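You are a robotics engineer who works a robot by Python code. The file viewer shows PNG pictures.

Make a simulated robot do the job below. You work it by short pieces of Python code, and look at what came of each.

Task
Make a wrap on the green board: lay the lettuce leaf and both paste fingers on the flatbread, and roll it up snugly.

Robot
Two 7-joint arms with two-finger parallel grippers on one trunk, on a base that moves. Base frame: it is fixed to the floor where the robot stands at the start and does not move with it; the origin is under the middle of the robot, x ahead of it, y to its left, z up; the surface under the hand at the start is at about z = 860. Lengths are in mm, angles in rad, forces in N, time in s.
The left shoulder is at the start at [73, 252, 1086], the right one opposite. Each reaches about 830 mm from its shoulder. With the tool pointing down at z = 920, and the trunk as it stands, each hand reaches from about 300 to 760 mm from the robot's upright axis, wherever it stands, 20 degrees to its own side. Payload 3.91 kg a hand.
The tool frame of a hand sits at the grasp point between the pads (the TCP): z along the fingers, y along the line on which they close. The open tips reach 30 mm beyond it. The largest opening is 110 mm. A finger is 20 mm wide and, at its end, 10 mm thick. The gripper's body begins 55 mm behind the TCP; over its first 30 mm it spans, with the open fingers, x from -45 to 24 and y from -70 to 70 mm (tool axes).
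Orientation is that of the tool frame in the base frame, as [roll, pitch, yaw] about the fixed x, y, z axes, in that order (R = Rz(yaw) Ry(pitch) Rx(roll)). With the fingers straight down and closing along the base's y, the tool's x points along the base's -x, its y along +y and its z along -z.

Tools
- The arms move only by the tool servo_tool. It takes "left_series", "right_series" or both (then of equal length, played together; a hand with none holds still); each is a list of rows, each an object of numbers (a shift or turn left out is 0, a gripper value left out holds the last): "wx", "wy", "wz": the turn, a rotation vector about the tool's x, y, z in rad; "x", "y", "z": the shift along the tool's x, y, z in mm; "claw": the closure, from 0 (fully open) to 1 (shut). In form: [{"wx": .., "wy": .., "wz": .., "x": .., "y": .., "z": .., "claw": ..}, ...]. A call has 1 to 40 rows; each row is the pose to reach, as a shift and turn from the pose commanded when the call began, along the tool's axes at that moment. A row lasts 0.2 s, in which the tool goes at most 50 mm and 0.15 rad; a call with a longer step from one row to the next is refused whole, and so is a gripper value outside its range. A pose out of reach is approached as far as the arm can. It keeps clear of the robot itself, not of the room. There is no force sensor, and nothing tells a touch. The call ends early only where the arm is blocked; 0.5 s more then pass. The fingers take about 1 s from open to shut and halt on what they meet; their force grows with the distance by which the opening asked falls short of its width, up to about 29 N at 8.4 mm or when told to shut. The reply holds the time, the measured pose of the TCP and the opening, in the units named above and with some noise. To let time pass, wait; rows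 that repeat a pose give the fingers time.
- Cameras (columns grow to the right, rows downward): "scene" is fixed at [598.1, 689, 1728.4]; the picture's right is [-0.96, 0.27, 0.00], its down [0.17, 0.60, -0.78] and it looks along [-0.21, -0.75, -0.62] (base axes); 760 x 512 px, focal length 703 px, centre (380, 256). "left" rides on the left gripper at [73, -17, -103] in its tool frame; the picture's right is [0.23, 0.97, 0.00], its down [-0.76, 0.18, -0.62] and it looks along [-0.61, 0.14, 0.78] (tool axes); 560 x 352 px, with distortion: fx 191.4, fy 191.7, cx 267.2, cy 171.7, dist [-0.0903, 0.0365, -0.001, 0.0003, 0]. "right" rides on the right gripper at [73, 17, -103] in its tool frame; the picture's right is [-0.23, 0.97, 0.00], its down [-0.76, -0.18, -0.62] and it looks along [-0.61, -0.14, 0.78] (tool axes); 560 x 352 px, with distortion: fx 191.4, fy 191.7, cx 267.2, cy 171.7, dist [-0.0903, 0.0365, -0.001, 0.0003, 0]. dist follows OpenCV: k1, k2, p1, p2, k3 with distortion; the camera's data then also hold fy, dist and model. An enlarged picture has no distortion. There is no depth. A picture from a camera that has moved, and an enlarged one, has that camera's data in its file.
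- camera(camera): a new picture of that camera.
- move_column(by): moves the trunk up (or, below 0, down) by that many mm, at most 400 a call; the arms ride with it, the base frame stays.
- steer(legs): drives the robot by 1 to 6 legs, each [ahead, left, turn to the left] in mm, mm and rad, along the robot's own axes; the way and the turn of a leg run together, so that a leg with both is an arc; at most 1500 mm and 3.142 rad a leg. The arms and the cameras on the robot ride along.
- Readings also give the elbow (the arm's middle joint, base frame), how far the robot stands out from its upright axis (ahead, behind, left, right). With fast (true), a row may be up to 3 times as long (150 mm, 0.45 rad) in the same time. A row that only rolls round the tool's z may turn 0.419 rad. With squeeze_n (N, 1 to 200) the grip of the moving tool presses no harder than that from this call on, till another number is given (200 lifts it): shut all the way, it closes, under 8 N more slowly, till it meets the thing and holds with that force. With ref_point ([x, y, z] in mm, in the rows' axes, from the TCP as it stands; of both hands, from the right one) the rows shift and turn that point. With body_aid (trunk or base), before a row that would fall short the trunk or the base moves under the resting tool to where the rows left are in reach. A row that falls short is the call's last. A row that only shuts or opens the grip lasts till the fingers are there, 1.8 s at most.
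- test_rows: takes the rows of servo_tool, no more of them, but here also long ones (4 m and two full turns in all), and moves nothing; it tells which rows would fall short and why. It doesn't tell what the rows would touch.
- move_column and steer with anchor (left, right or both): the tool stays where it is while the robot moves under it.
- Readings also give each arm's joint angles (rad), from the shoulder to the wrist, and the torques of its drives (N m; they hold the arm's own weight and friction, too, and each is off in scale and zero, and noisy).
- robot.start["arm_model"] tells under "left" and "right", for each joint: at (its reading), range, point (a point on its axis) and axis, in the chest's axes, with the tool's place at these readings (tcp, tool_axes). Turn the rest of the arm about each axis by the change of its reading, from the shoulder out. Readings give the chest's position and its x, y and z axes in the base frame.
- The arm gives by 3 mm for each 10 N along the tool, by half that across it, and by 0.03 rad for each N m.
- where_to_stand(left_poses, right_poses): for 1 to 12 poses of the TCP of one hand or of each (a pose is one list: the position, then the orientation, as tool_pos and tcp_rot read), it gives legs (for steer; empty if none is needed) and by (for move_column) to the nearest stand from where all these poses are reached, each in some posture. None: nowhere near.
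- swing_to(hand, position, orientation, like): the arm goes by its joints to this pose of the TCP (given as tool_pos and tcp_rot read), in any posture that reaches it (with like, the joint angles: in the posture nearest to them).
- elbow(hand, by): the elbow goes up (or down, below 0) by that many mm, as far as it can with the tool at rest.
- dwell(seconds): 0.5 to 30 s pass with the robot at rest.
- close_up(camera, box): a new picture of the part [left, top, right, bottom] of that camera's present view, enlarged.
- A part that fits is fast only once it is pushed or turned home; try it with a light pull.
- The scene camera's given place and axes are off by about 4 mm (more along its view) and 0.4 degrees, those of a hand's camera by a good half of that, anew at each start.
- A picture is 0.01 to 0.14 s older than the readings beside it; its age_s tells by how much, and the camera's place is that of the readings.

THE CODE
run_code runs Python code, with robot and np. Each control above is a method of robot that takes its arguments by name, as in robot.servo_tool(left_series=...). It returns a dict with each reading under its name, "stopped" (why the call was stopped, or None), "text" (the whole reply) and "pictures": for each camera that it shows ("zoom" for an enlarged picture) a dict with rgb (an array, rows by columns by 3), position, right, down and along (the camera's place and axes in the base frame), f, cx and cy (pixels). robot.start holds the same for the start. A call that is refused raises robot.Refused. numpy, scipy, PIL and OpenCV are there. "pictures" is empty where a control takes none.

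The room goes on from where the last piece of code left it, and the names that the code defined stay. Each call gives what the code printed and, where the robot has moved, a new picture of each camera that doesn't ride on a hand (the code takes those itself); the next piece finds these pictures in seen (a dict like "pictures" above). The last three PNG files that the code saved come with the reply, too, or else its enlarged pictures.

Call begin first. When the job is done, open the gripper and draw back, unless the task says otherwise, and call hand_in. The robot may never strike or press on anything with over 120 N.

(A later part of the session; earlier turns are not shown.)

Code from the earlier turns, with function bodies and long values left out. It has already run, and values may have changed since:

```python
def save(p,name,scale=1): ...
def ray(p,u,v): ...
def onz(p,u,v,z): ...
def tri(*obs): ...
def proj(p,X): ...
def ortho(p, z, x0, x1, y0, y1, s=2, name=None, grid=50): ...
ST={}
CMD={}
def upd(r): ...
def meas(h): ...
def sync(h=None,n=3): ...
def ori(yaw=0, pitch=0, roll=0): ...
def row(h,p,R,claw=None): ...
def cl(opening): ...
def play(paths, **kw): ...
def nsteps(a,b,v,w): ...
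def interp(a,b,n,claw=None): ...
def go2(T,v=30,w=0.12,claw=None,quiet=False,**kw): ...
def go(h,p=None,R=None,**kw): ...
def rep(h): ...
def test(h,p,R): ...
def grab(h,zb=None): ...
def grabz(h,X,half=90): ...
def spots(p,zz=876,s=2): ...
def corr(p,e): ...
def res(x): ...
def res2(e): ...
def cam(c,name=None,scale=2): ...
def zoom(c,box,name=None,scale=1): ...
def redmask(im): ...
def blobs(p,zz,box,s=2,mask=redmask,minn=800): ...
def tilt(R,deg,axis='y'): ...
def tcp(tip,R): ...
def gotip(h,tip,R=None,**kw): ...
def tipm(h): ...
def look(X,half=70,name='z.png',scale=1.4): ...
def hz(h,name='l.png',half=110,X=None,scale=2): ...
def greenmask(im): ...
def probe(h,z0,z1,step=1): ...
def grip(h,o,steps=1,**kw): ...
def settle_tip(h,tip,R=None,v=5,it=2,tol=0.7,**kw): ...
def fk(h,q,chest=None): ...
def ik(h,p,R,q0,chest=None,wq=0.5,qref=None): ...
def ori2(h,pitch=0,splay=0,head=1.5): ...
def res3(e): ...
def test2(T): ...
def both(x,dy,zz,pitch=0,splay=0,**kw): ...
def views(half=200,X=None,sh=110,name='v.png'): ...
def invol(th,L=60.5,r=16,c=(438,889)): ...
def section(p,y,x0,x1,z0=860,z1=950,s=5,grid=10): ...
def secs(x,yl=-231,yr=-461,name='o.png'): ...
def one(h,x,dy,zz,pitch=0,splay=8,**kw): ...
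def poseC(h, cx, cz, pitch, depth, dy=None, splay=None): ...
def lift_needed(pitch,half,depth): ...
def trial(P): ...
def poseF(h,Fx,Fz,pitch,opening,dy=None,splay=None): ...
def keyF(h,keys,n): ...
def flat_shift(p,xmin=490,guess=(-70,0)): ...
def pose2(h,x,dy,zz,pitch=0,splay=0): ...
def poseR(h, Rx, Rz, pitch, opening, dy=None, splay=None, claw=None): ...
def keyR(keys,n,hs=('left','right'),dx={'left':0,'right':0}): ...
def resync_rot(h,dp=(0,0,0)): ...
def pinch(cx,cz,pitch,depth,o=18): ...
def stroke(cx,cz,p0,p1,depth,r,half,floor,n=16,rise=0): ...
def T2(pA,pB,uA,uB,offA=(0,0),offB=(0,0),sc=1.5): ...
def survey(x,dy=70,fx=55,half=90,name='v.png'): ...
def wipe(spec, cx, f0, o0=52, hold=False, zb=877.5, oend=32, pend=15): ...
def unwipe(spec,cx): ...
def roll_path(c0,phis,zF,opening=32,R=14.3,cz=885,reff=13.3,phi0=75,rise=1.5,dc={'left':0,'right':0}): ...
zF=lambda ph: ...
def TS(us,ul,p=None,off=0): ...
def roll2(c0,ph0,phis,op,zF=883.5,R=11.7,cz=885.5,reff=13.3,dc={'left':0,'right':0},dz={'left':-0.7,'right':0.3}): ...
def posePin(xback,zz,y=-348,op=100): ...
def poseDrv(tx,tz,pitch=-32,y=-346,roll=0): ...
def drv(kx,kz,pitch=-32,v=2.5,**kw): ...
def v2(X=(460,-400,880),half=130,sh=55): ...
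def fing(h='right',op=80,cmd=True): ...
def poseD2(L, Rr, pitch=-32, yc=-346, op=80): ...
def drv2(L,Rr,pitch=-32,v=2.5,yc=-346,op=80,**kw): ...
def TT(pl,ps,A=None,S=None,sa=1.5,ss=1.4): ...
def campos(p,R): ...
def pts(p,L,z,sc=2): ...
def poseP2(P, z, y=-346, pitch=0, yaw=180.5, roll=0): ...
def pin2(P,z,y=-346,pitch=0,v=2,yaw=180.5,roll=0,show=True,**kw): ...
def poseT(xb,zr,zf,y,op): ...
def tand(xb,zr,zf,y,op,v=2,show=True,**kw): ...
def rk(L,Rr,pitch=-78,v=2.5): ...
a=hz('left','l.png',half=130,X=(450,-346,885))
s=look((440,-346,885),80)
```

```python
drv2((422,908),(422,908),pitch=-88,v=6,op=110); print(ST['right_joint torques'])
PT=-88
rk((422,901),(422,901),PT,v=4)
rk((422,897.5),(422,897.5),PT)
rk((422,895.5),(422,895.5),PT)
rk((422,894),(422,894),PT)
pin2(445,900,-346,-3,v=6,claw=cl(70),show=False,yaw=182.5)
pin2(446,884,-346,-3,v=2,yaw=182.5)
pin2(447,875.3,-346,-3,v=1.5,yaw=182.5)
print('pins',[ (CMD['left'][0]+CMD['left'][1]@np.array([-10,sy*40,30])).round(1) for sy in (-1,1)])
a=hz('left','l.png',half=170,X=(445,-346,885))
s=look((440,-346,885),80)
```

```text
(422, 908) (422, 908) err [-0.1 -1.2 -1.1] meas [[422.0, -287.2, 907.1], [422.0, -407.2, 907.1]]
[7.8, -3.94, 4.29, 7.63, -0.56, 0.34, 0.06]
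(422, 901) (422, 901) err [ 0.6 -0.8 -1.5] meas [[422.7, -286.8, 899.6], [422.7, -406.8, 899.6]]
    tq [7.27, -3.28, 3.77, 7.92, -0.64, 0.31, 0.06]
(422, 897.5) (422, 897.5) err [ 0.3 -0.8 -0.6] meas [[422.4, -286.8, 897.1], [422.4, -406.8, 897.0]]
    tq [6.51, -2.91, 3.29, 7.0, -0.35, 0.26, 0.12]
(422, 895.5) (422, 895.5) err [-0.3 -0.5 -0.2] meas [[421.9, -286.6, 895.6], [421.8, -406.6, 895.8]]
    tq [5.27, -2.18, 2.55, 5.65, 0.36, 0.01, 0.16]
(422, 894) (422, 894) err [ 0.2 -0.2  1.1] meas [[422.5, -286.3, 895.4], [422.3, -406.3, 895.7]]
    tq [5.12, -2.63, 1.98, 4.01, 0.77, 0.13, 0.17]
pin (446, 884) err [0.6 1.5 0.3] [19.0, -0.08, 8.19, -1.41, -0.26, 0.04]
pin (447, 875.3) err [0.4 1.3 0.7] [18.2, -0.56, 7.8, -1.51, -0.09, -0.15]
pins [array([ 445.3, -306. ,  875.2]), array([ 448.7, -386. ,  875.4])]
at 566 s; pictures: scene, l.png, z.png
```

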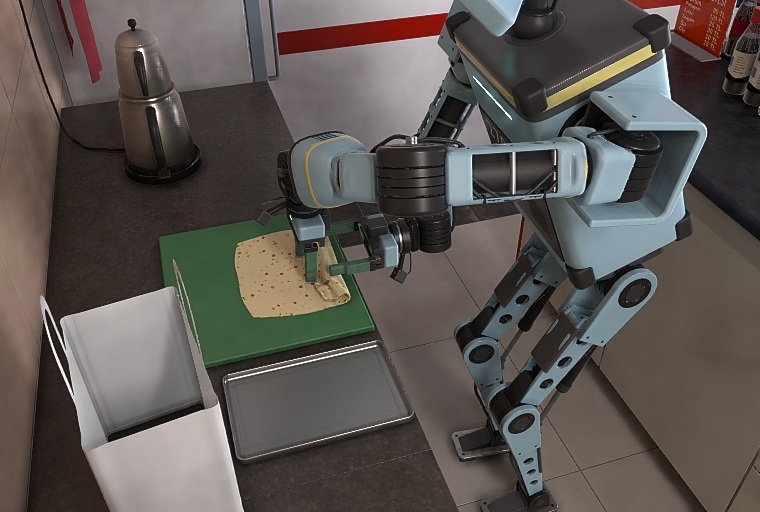

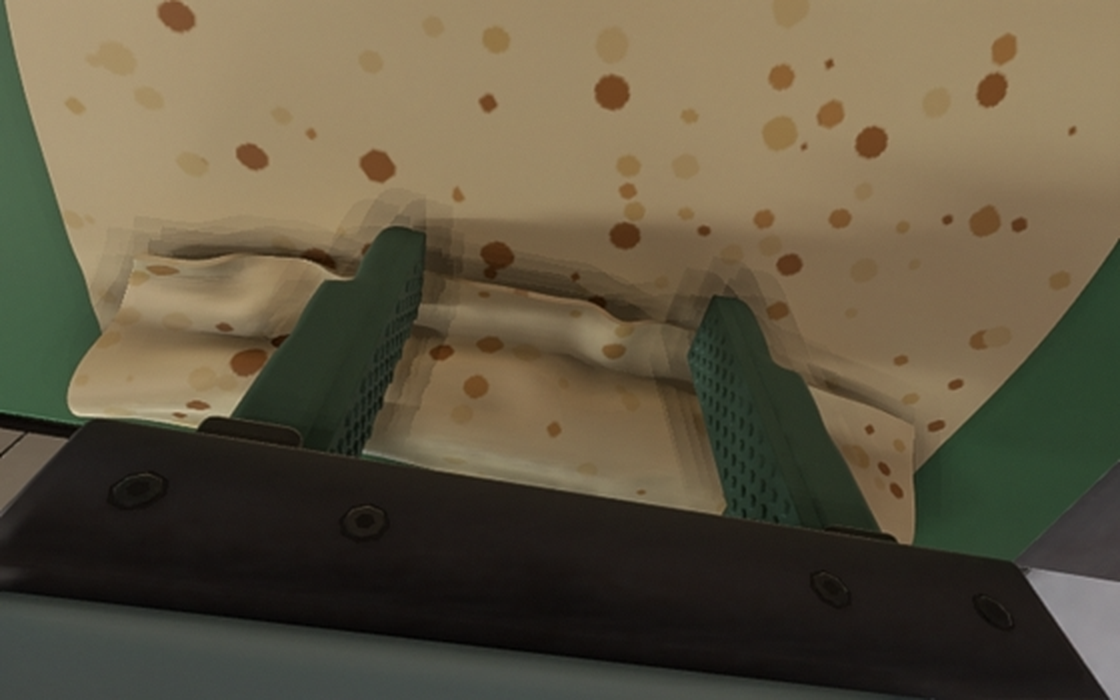

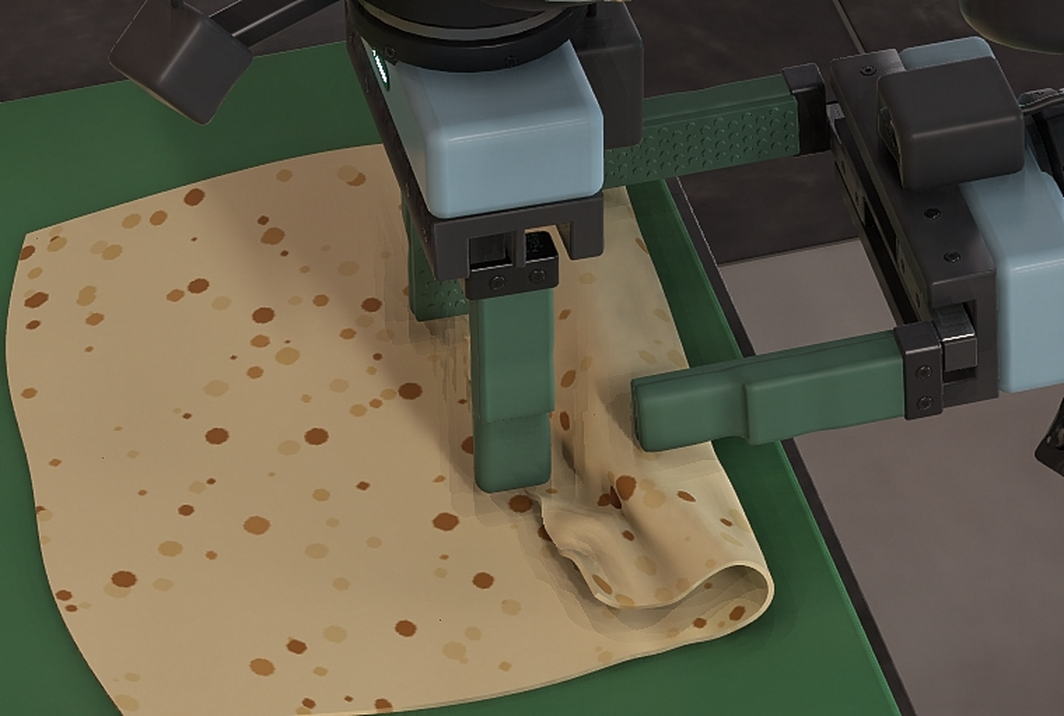

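```python
pin2(447,874.8,-346,-3,v=1.5,yaw=182.5)
pin2(445,874.8,-346,-3,v=1.5,yaw=182.5)
rk((429,893.4),(428,893.4),PT)
rk((437,893.9),(435,893.9),PT)
rk((444,894.5),(441,894.4),PT)
print((meas('left')[0]-CMD['left'][0]).round(1),ST['left_joint torques'])
a=hz('left','l.png',half=170,X=(445,-346,885))
s=look((440,-346,885),80)
```

```text
pin (447, 874.8) err [0.2 1.3 1.2] [17.83, -0.68, 7.77, -0.76, -0.03, 0.03]
pin (445, 874.8) err [1.  1.9 2.4] [17.76, -0.35, 8.09, -0.94, 0.18, 0.01]
(429, 893.4) (428, 893.4) err [-2.2 -0.   3.7] meas [[426.8, -285.9, 897.7], [426.2, -405.9, 897.4]]
    tq [4.97, -1.7, 3.12, 2.6, 1.1, -0.15, 0.12]
(437, 893.9) (435, 893.9) err [-1.9  0.1  3.6] meas [[435.4, -285.9, 898.1], [433.3, -405.9, 898.0]]
    tq [4.79, -0.96, 2.8, 2.34, 1.36, -0.24, -0.02]
(444, 894.5) (441, 894.4) err [-2.7  0.8  4. ] meas [[441.5, -285.3, 898.8], [438.5, -405.3, 899.1]]
    tq [4.79, -0.82, 2.62, 2.12, 1.37, -0.25, 0.08]
[1.2 2.  2.4] [17.17, 0.08, 8.27, -0.66, 0.42, -0.19, 0.06]
at 570 s; pictures: scene, l.png, z.png
```

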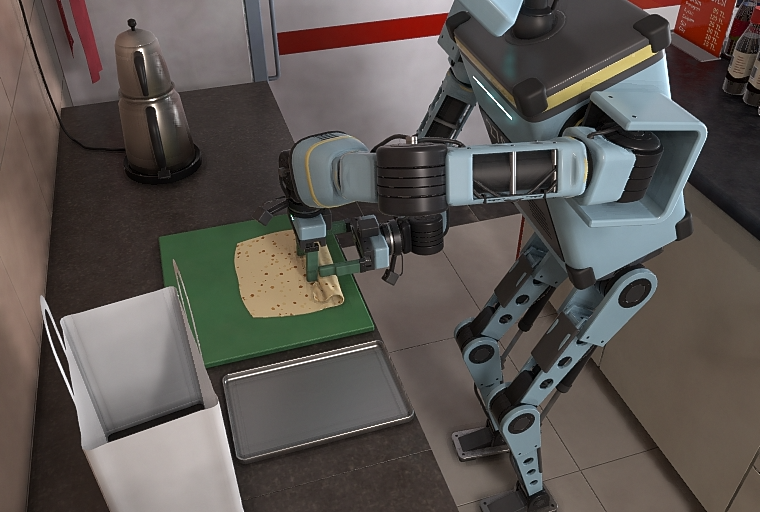

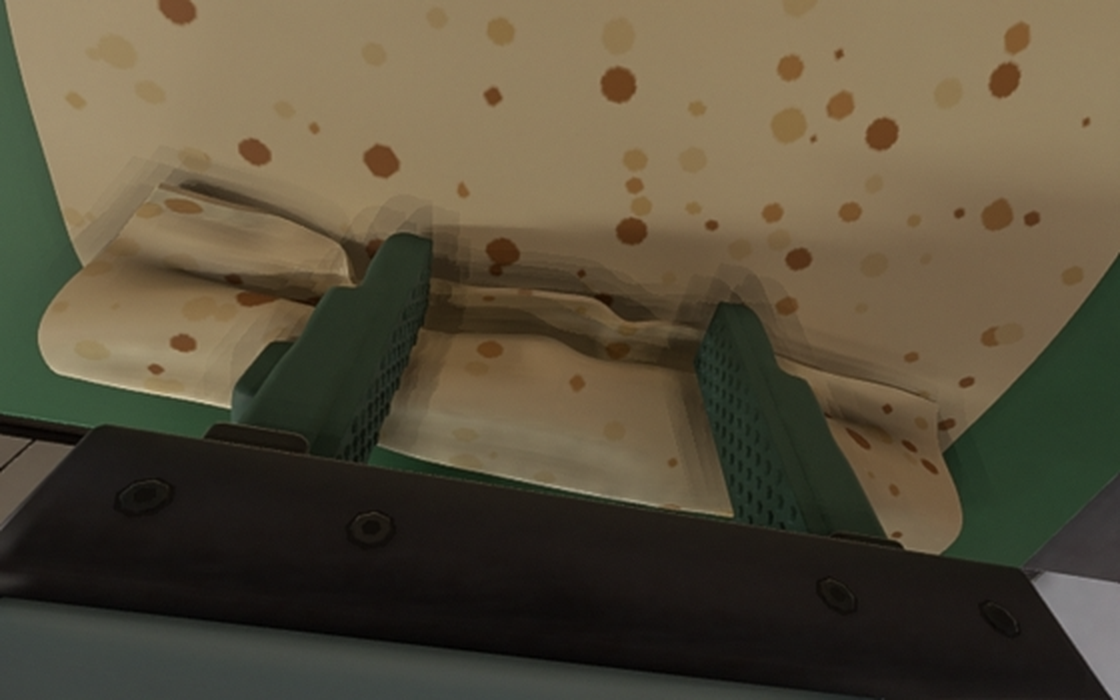

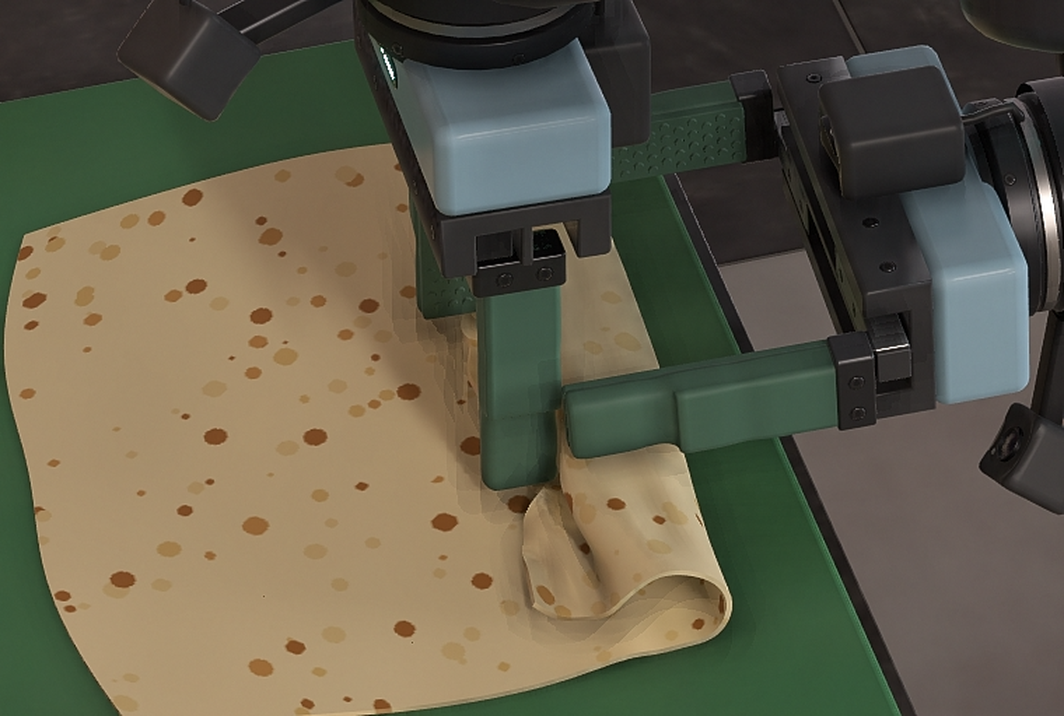

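```python
Rk=[((451,895.0),(448,894.9)),((458,895.6),(455.3,895.5)),((466,896.0),(463.5,896.0)),((475,896.0),(472.7,896.0)),((483,895.8),(481,895.8))]
Pn=[(447.5,876.2),(452,877.8),(459,879.5),(469,882),(482,886)]
rr=[poseD2(L,R_,PT,op=110)+(None,) for L,R_ in Rk]
ll=[poseP2(P,z,-346,-3,182.5)+(None,) for P,z in Pn]
r=play({'right':rr,'left':ll}); print(r['stopped'])
print((meas('right')[0]-CMD['right'][0]).round(1),np.round(fing(op=110,cmd=False),1).tolist(),ST['right_joint torques'],campos(*meas('right')[:2]).round(0))
a=hz('left','l.png',half=170,X=(465,-346,885))
s=look((455,-346,885),80)
```

```text
None
[ 0.1 -0.3  5.2] [[483.6, -286.7, 900.0], [481.0, -406.7, 902.7]] [4.27, -1.87, 1.39, 2.93, 1.62, 0.0, 0.53] [ 348. -328.  841.]
at 572 s; pictures: scene, l.png, z.png
```

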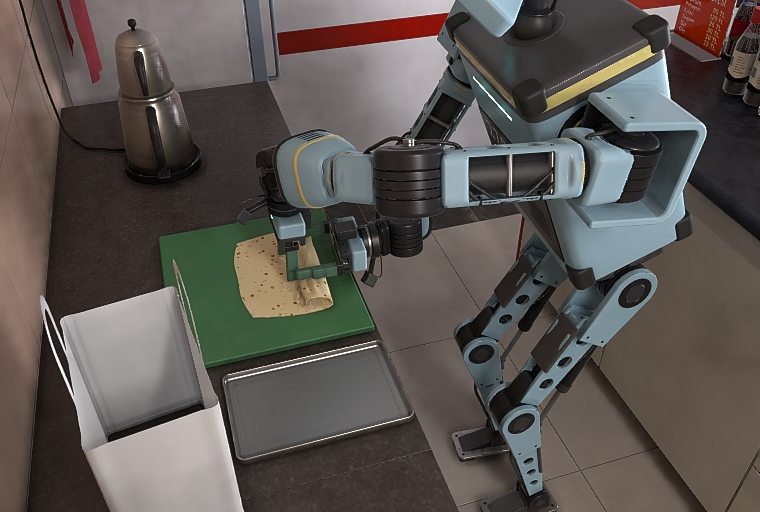

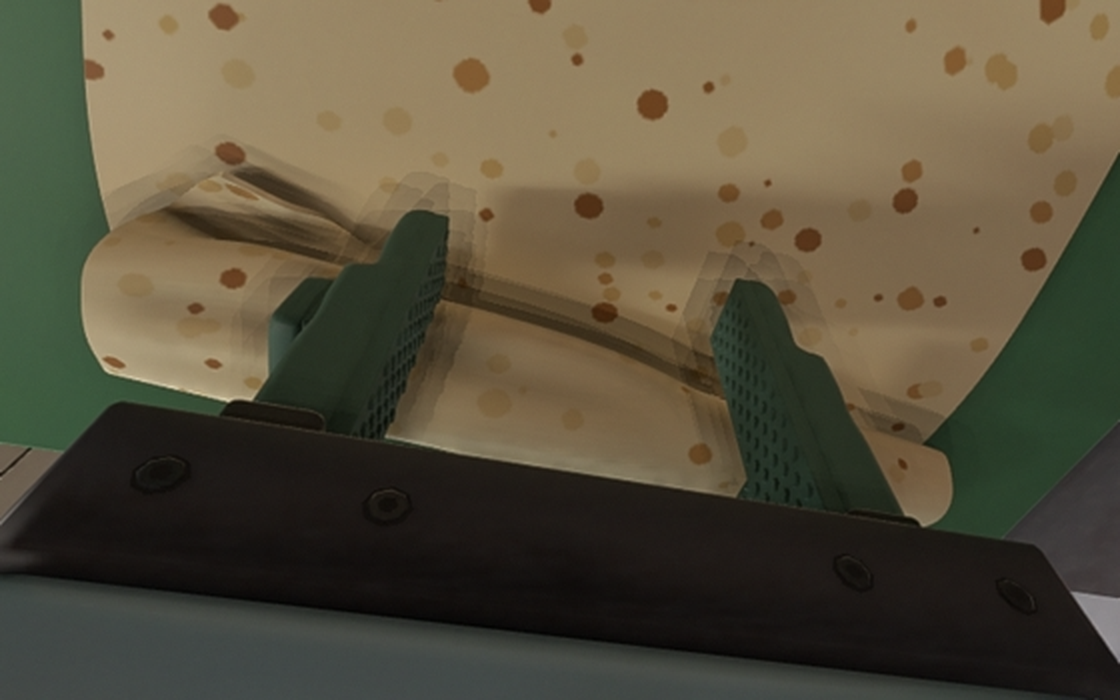

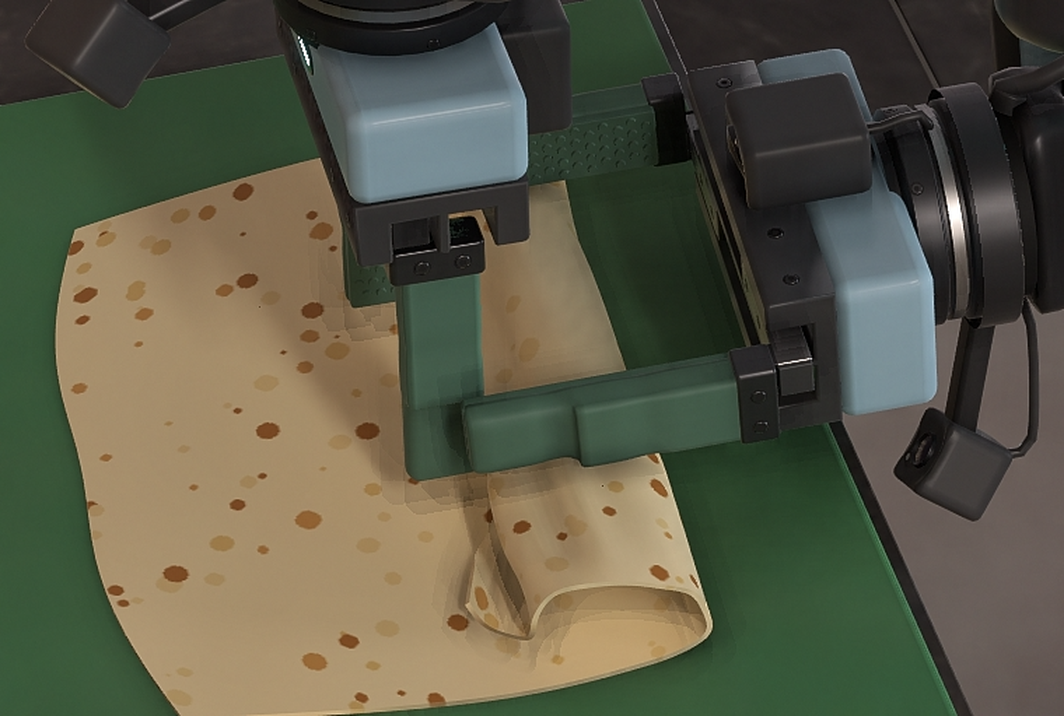

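```python
rk((483,893.5),(481,897.5),PT)
pin2(505,905,-346,0,v=6,claw=cl(110),show=False)
print(np.round(fing(op=110,cmd=False),1),ST['right_joint torques'])
a=hz('left','l.png',half=150,X=(470,-346,885))
s=look((455,-346,885),80)
```

```text
(483, 893.5) (481, 897.5) err [-0.1 -0.2  5.1] meas [[483.5, -286.4, 898.7], [480.7, -406.3, 903.4]]
    tq [3.76, -1.79, 0.66, 1.54, 1.31, -0.29, 0.03]
[[ 483.2 -284.5  898.6]
 [ 481.1 -404.4  903.3]] [4.05, -0.44, 2.37, 1.96, 1.19, -1.08, 0.21]
at 575 s; pictures: scene, l.png, z.png
```

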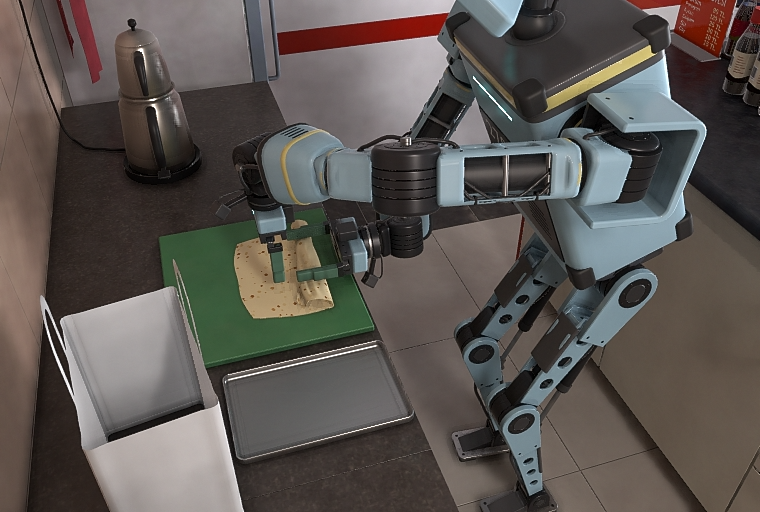

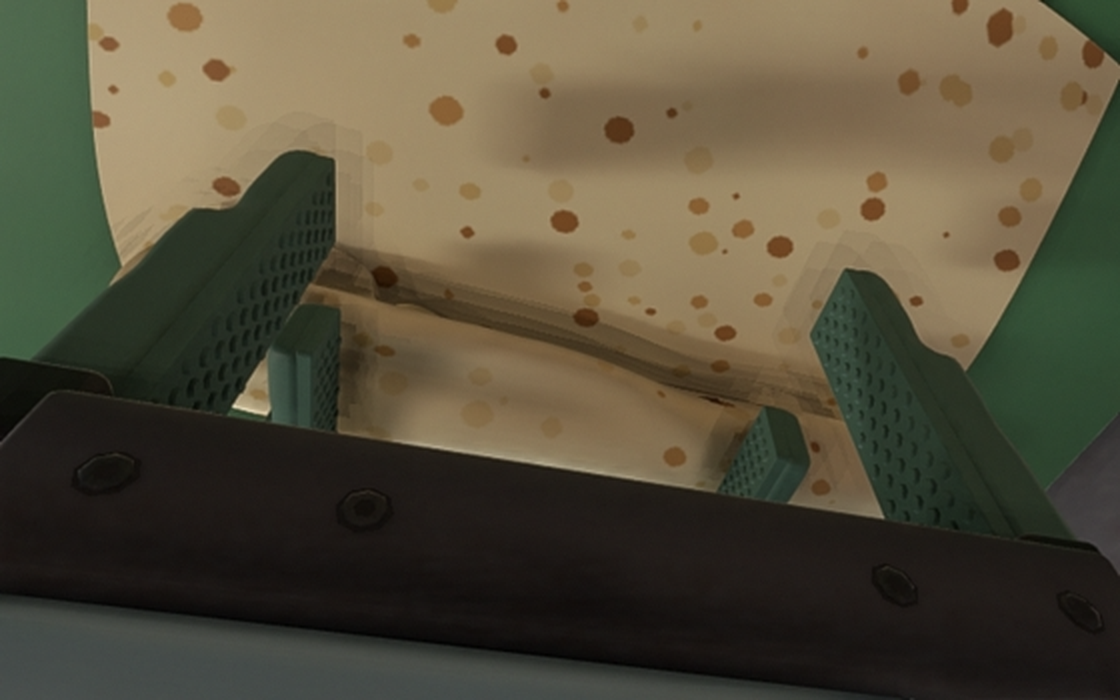

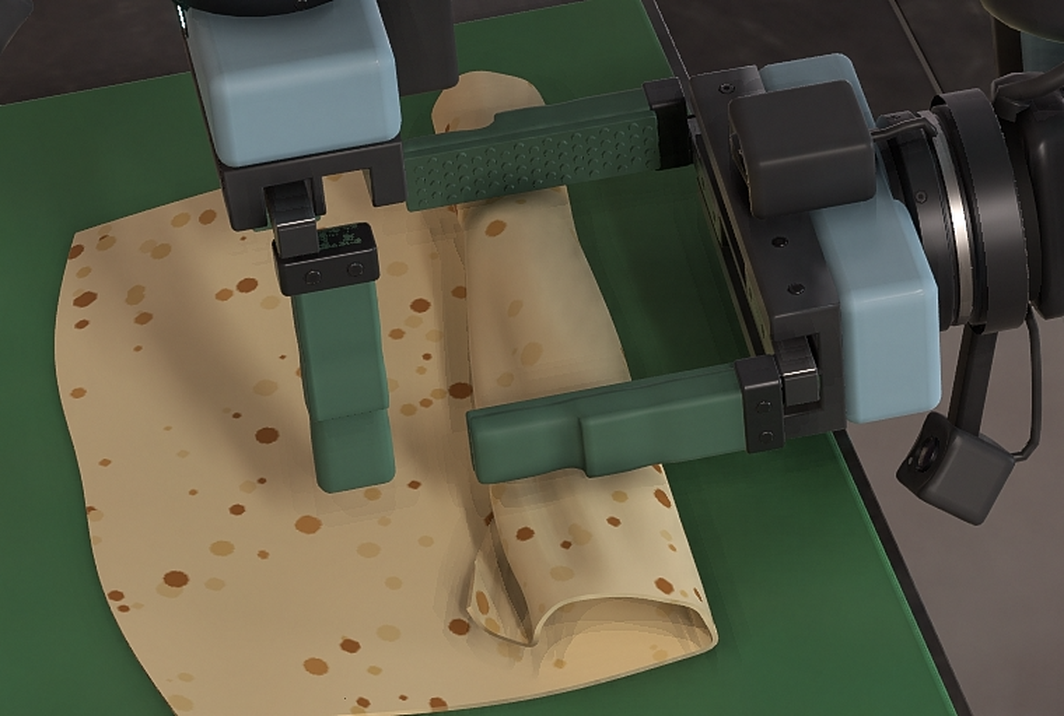

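```python
print('front(left cam)',pts(a,[(310,287),(385,303),(440,315),(520,333),(590,350),(660,385),(730,405),(830,420)],884))
print('front(scene)',[onz(s,u/1.4,v/1.4,890).round(0).tolist() for u,v in [(515,570),(492,490),(470,390),(465,290),(460,210),(432,120)]])
print('back',[onz(s,u/1.4,v/1.4,888).round(0).tolist() for u,v in [(716,630),(668,475),(625,355),(590,270),(570,200),(545,105)]])
print('left tail',[onz(s,u/1.4,v/1.4,z_).round(0).tolist() for u,v,z_ in [(468,612,884),(530,644,877),(478,550,882),(492,520,880)]])
pin2(505,910,-280,0,v=8,show=False)
a2=hz('left','l.png',half=150,X=(470,-280,885))
s2=look((465,-270,885),45)
```

```text
front(left cam) [[476.0, -275.0], [475.0, -295.0], [474.0, -310.0], [473.0, -333.0], [471.0, -353.0], [463.0, -377.0], [460.0, -401.0], [461.0, -434.0]]
front(scene) [[479.0, -256.0, 890.0], [479.0, -290.0, 890.0], [476.0, -334.0, 890.0], [469.0, -379.0, 890.0], [463.0, -417.0, 890.0], [463.0, -464.0, 890.0]]
back [[432.0, -219.0, 888.0], [431.0, -285.0, 888.0], [431.0, -339.0, 888.0], [432.0, -381.0, 888.0], [431.0, -416.0, 888.0], [428.0, -465.0, 888.0]]
left tail [[494.0, -249.0, 884.0], [479.0, -240.0, 877.0], [486.0, -276.0, 882.0], [480.0, -289.0, 880.0]]
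at 577 s; pictures: scene, l.png, z.png
```

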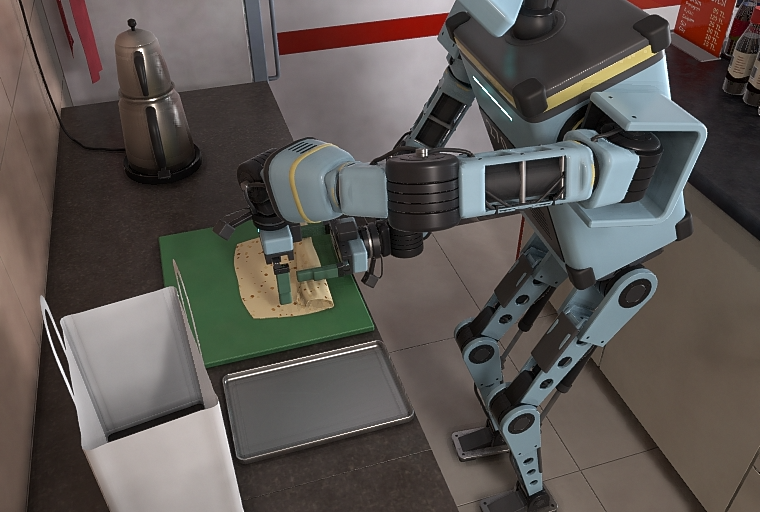

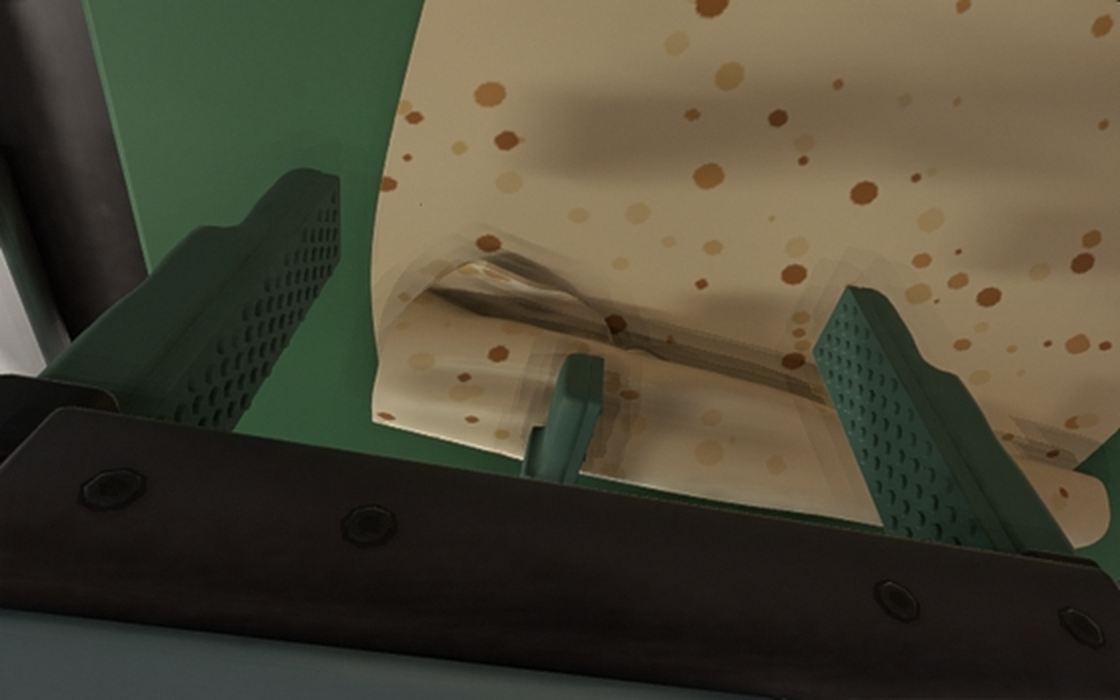

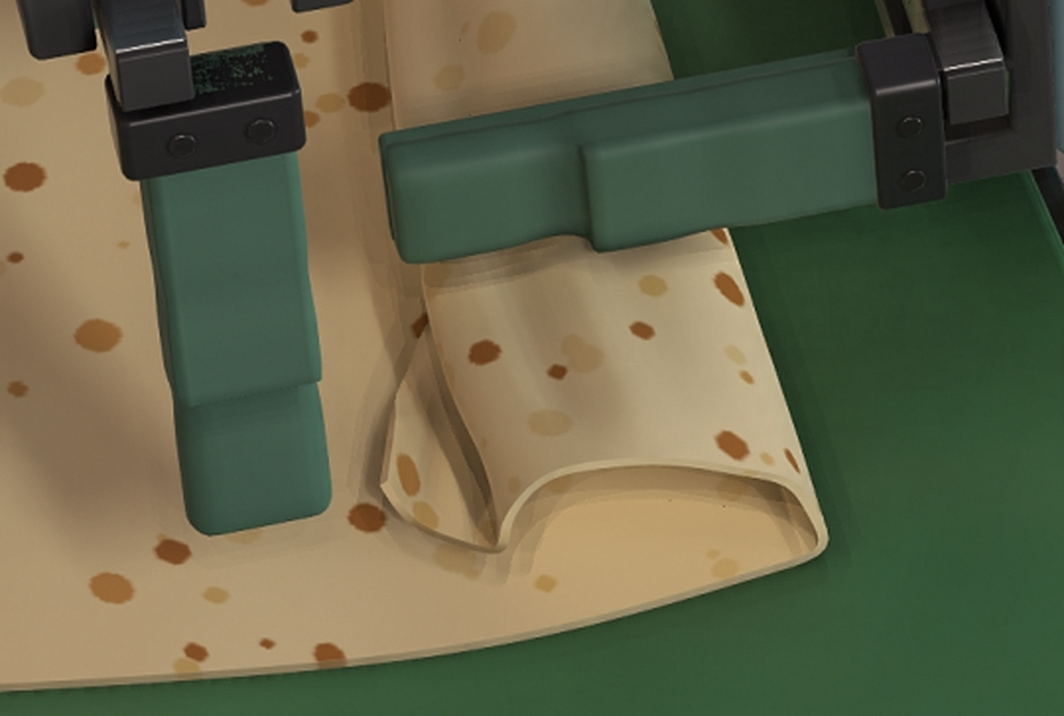

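```python
pin2(497,897,-294,0,v=6,claw=cl(46),show=False)
pin2(486,892,-294,-3,v=3)
pin2(482,883,-294,-3,v=2)
pin2(476,877.5,-294,-3,v=1.5)
pin2(469,875.6,-294,-3,v=1.5)
a=hz('left','l.png',half=170,X=(470,-300,885))
s=look((460,-310,885),60)
```

```text
pin (486, 892) err [0.2 1.4 0.4] [20.17, 0.5, 8.6, -1.45, -0.09, -0.08]
pin (482, 883) err [1.1 1.  0. ] [19.59, -0.19, 8.06, -1.88, -0.21, 0.06]
pin (476, 877.5) err [1.  1.5 0.8] [18.87, -0.14, 8.12, -1.27, -0.08, -0.03]
pin (469, 875.6) err [0.3 1.7 1.4] [19.28, 0.14, 8.34, -1.06, -0.03, -0.22]
at 584 s; pictures: scene, l.png, z.png
```

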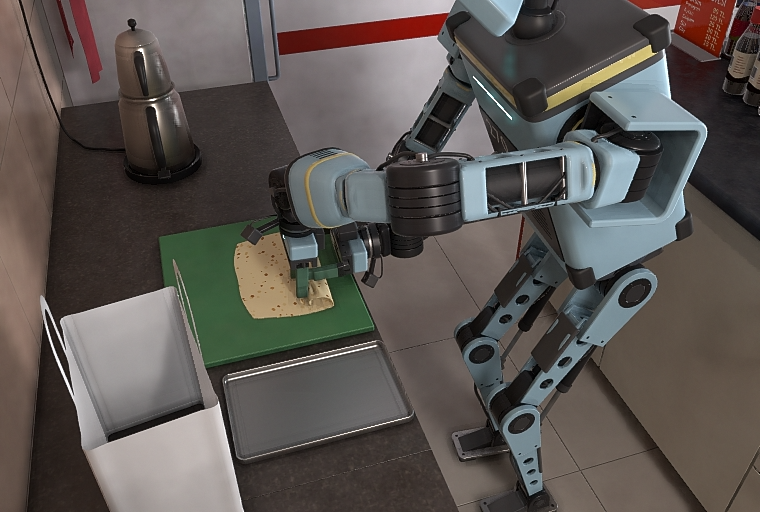

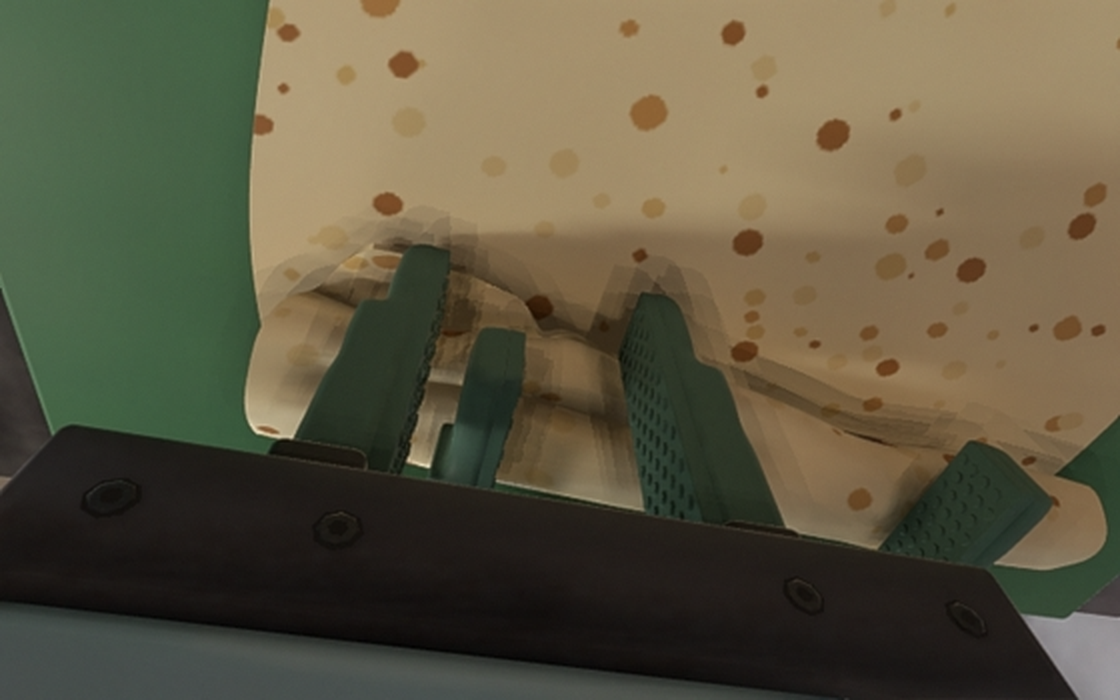

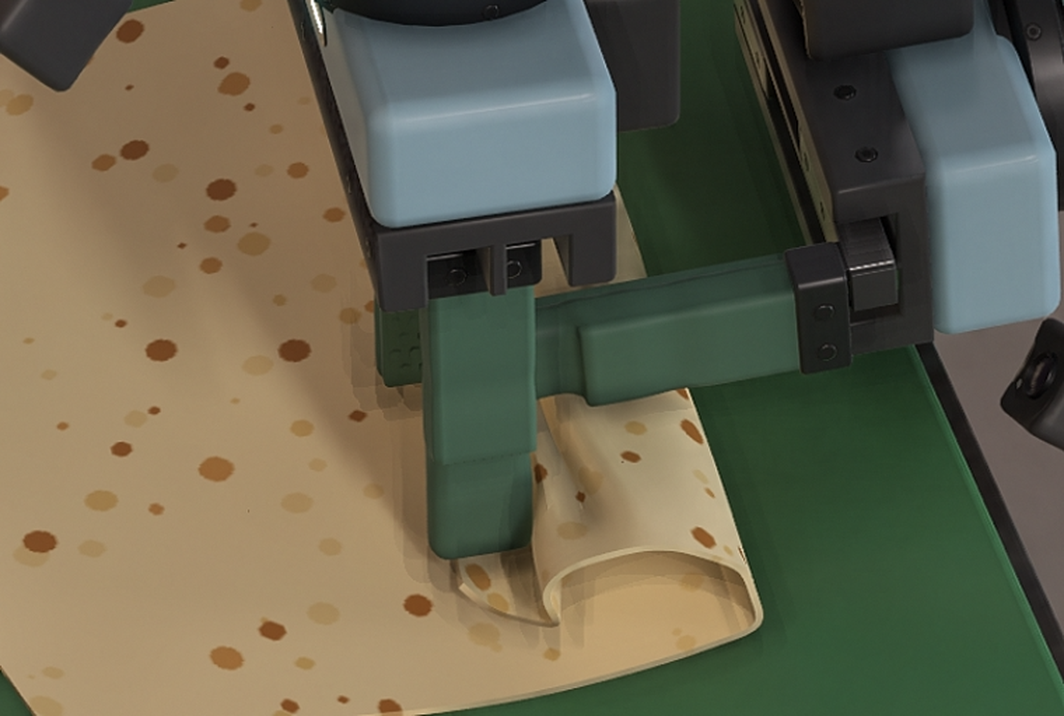

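```python
rk((480,901),(481,898.5),PT)
rk((476,907),(481,899),PT)
a0=hz('left','l0.png',half=170,X=(470,-300,885))
pin2(465,875.2,-294,-3,v=1.5)
pin2(460,875.2,-294,-3,v=1.5)
a=hz('left','l.png',half=170,X=(465,-300,885))
s=look((460,-310,885),60)
```

```text
(480, 901) (481, 898.5) err [-0.9  1.4  3.8] meas [[479.1, -284.8, 903.7], [480.3, -404.8, 904.0]]
    tq [5.42, -1.05, 3.51, 4.2, 0.69, -0.61, 0.39]
(476, 907) (481, 899) err [1.8 2.3 2.1] meas [[478.1, -284.1, 908.5], [482.8, -403.9, 902.5]]
    tq [5.19, -0.99, 3.66, 4.36, 0.71, -0.74, 0.39]
pin (465, 875.2) err [1.  1.  1.6] [19.05, -0.09, 8.78, -1.17, -0.03, -0.05]
pin (460, 875.2) err [0.8 1.8 1. ] [19.17, -0.29, 8.24, -1.09, -0.1, -0.08]
at 587 s; pictures: scene, l0.png, l.png, z.png
```

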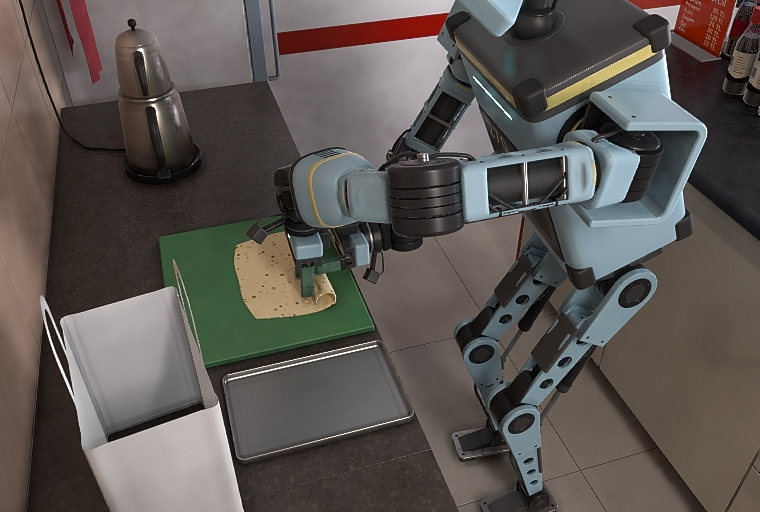

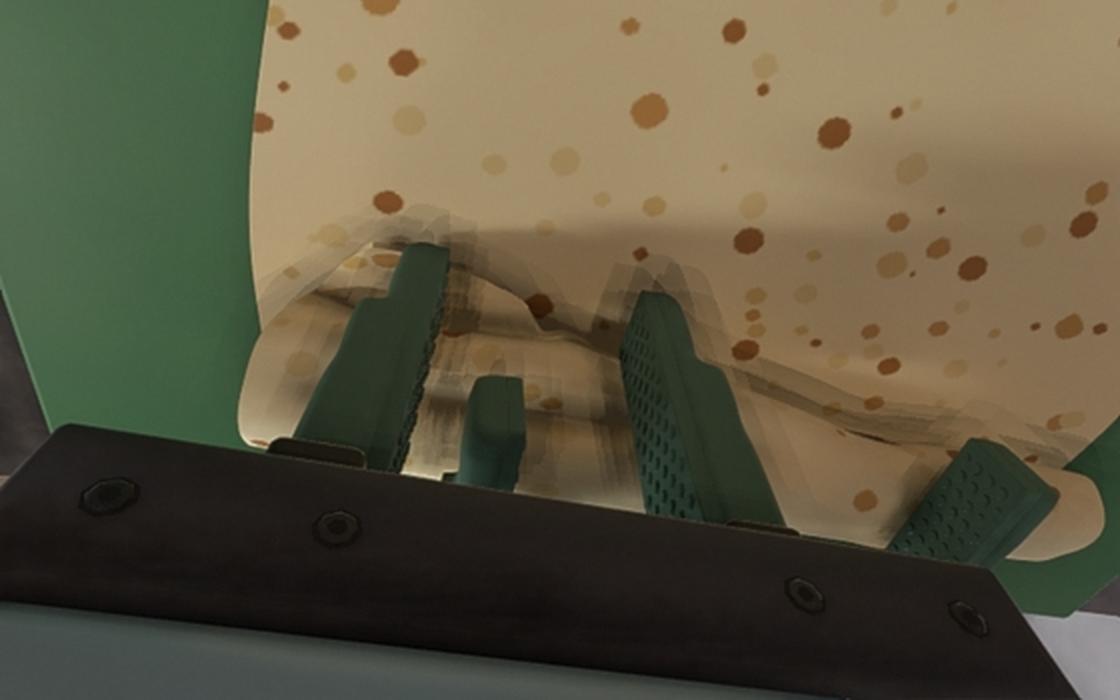

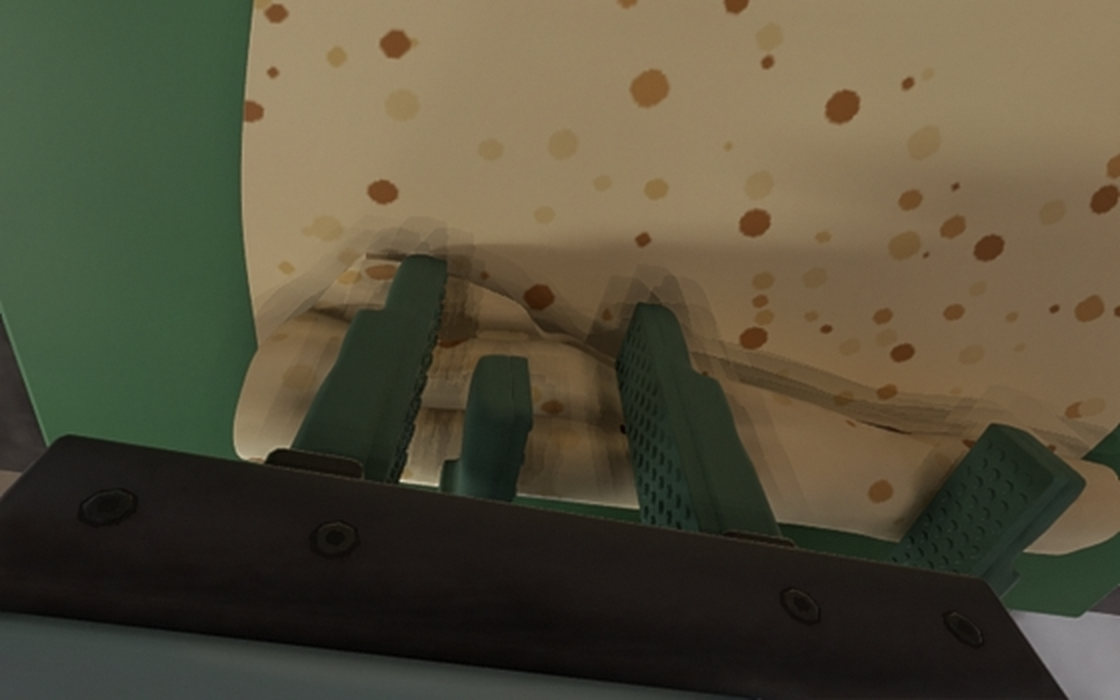

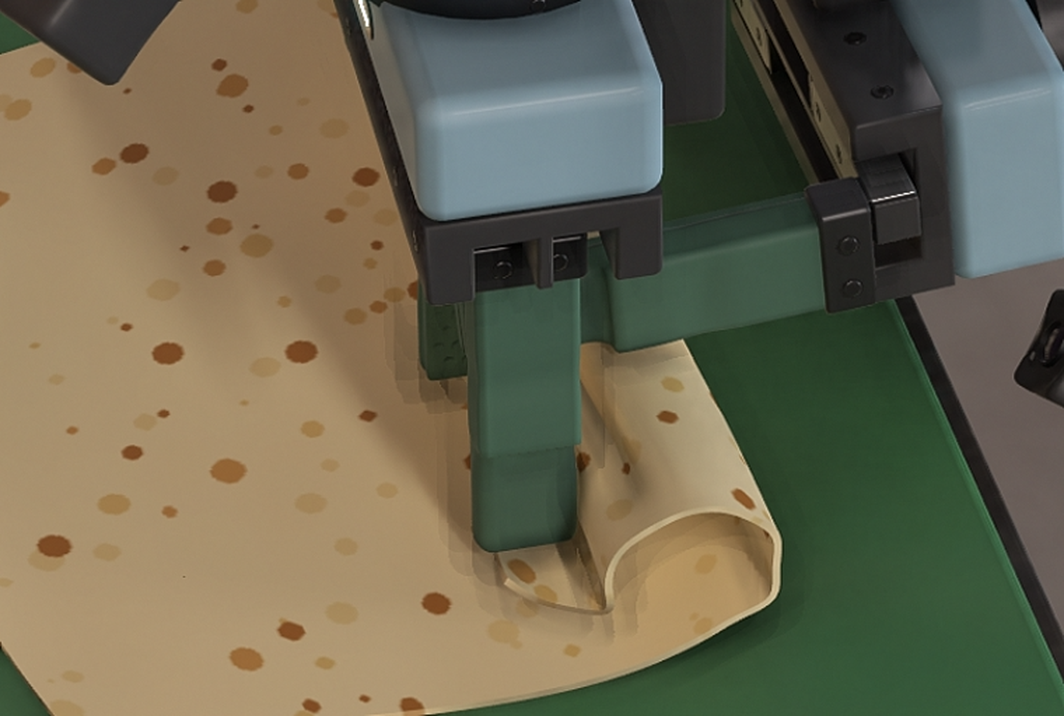

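```python
pin2(455,875.6,-294,-3,v=1.5)
a=hz('left','l.png',half=170,X=(465,-300,885))
s=look((455,-310,885),60)
b=hz('right','r.png',half=200,X=(430,-346,895))
print(np.round(fing(op=110,cmd=False),1),ST['right_joint torques'])
```

```text
pin (455, 875.6) err [0.5 1.8 1.2] [18.94, -0.98, 8.63, -1.1, -0.04, -0.25]
[[ 478.  -284.4  908.4]
 [ 482.5 -404.1  902.5]] [5.45, -1.21, 3.21, 3.86, 0.72, -0.73, 0.4]
at 588 s; pictures: scene, l.png, z.png, r.png
```

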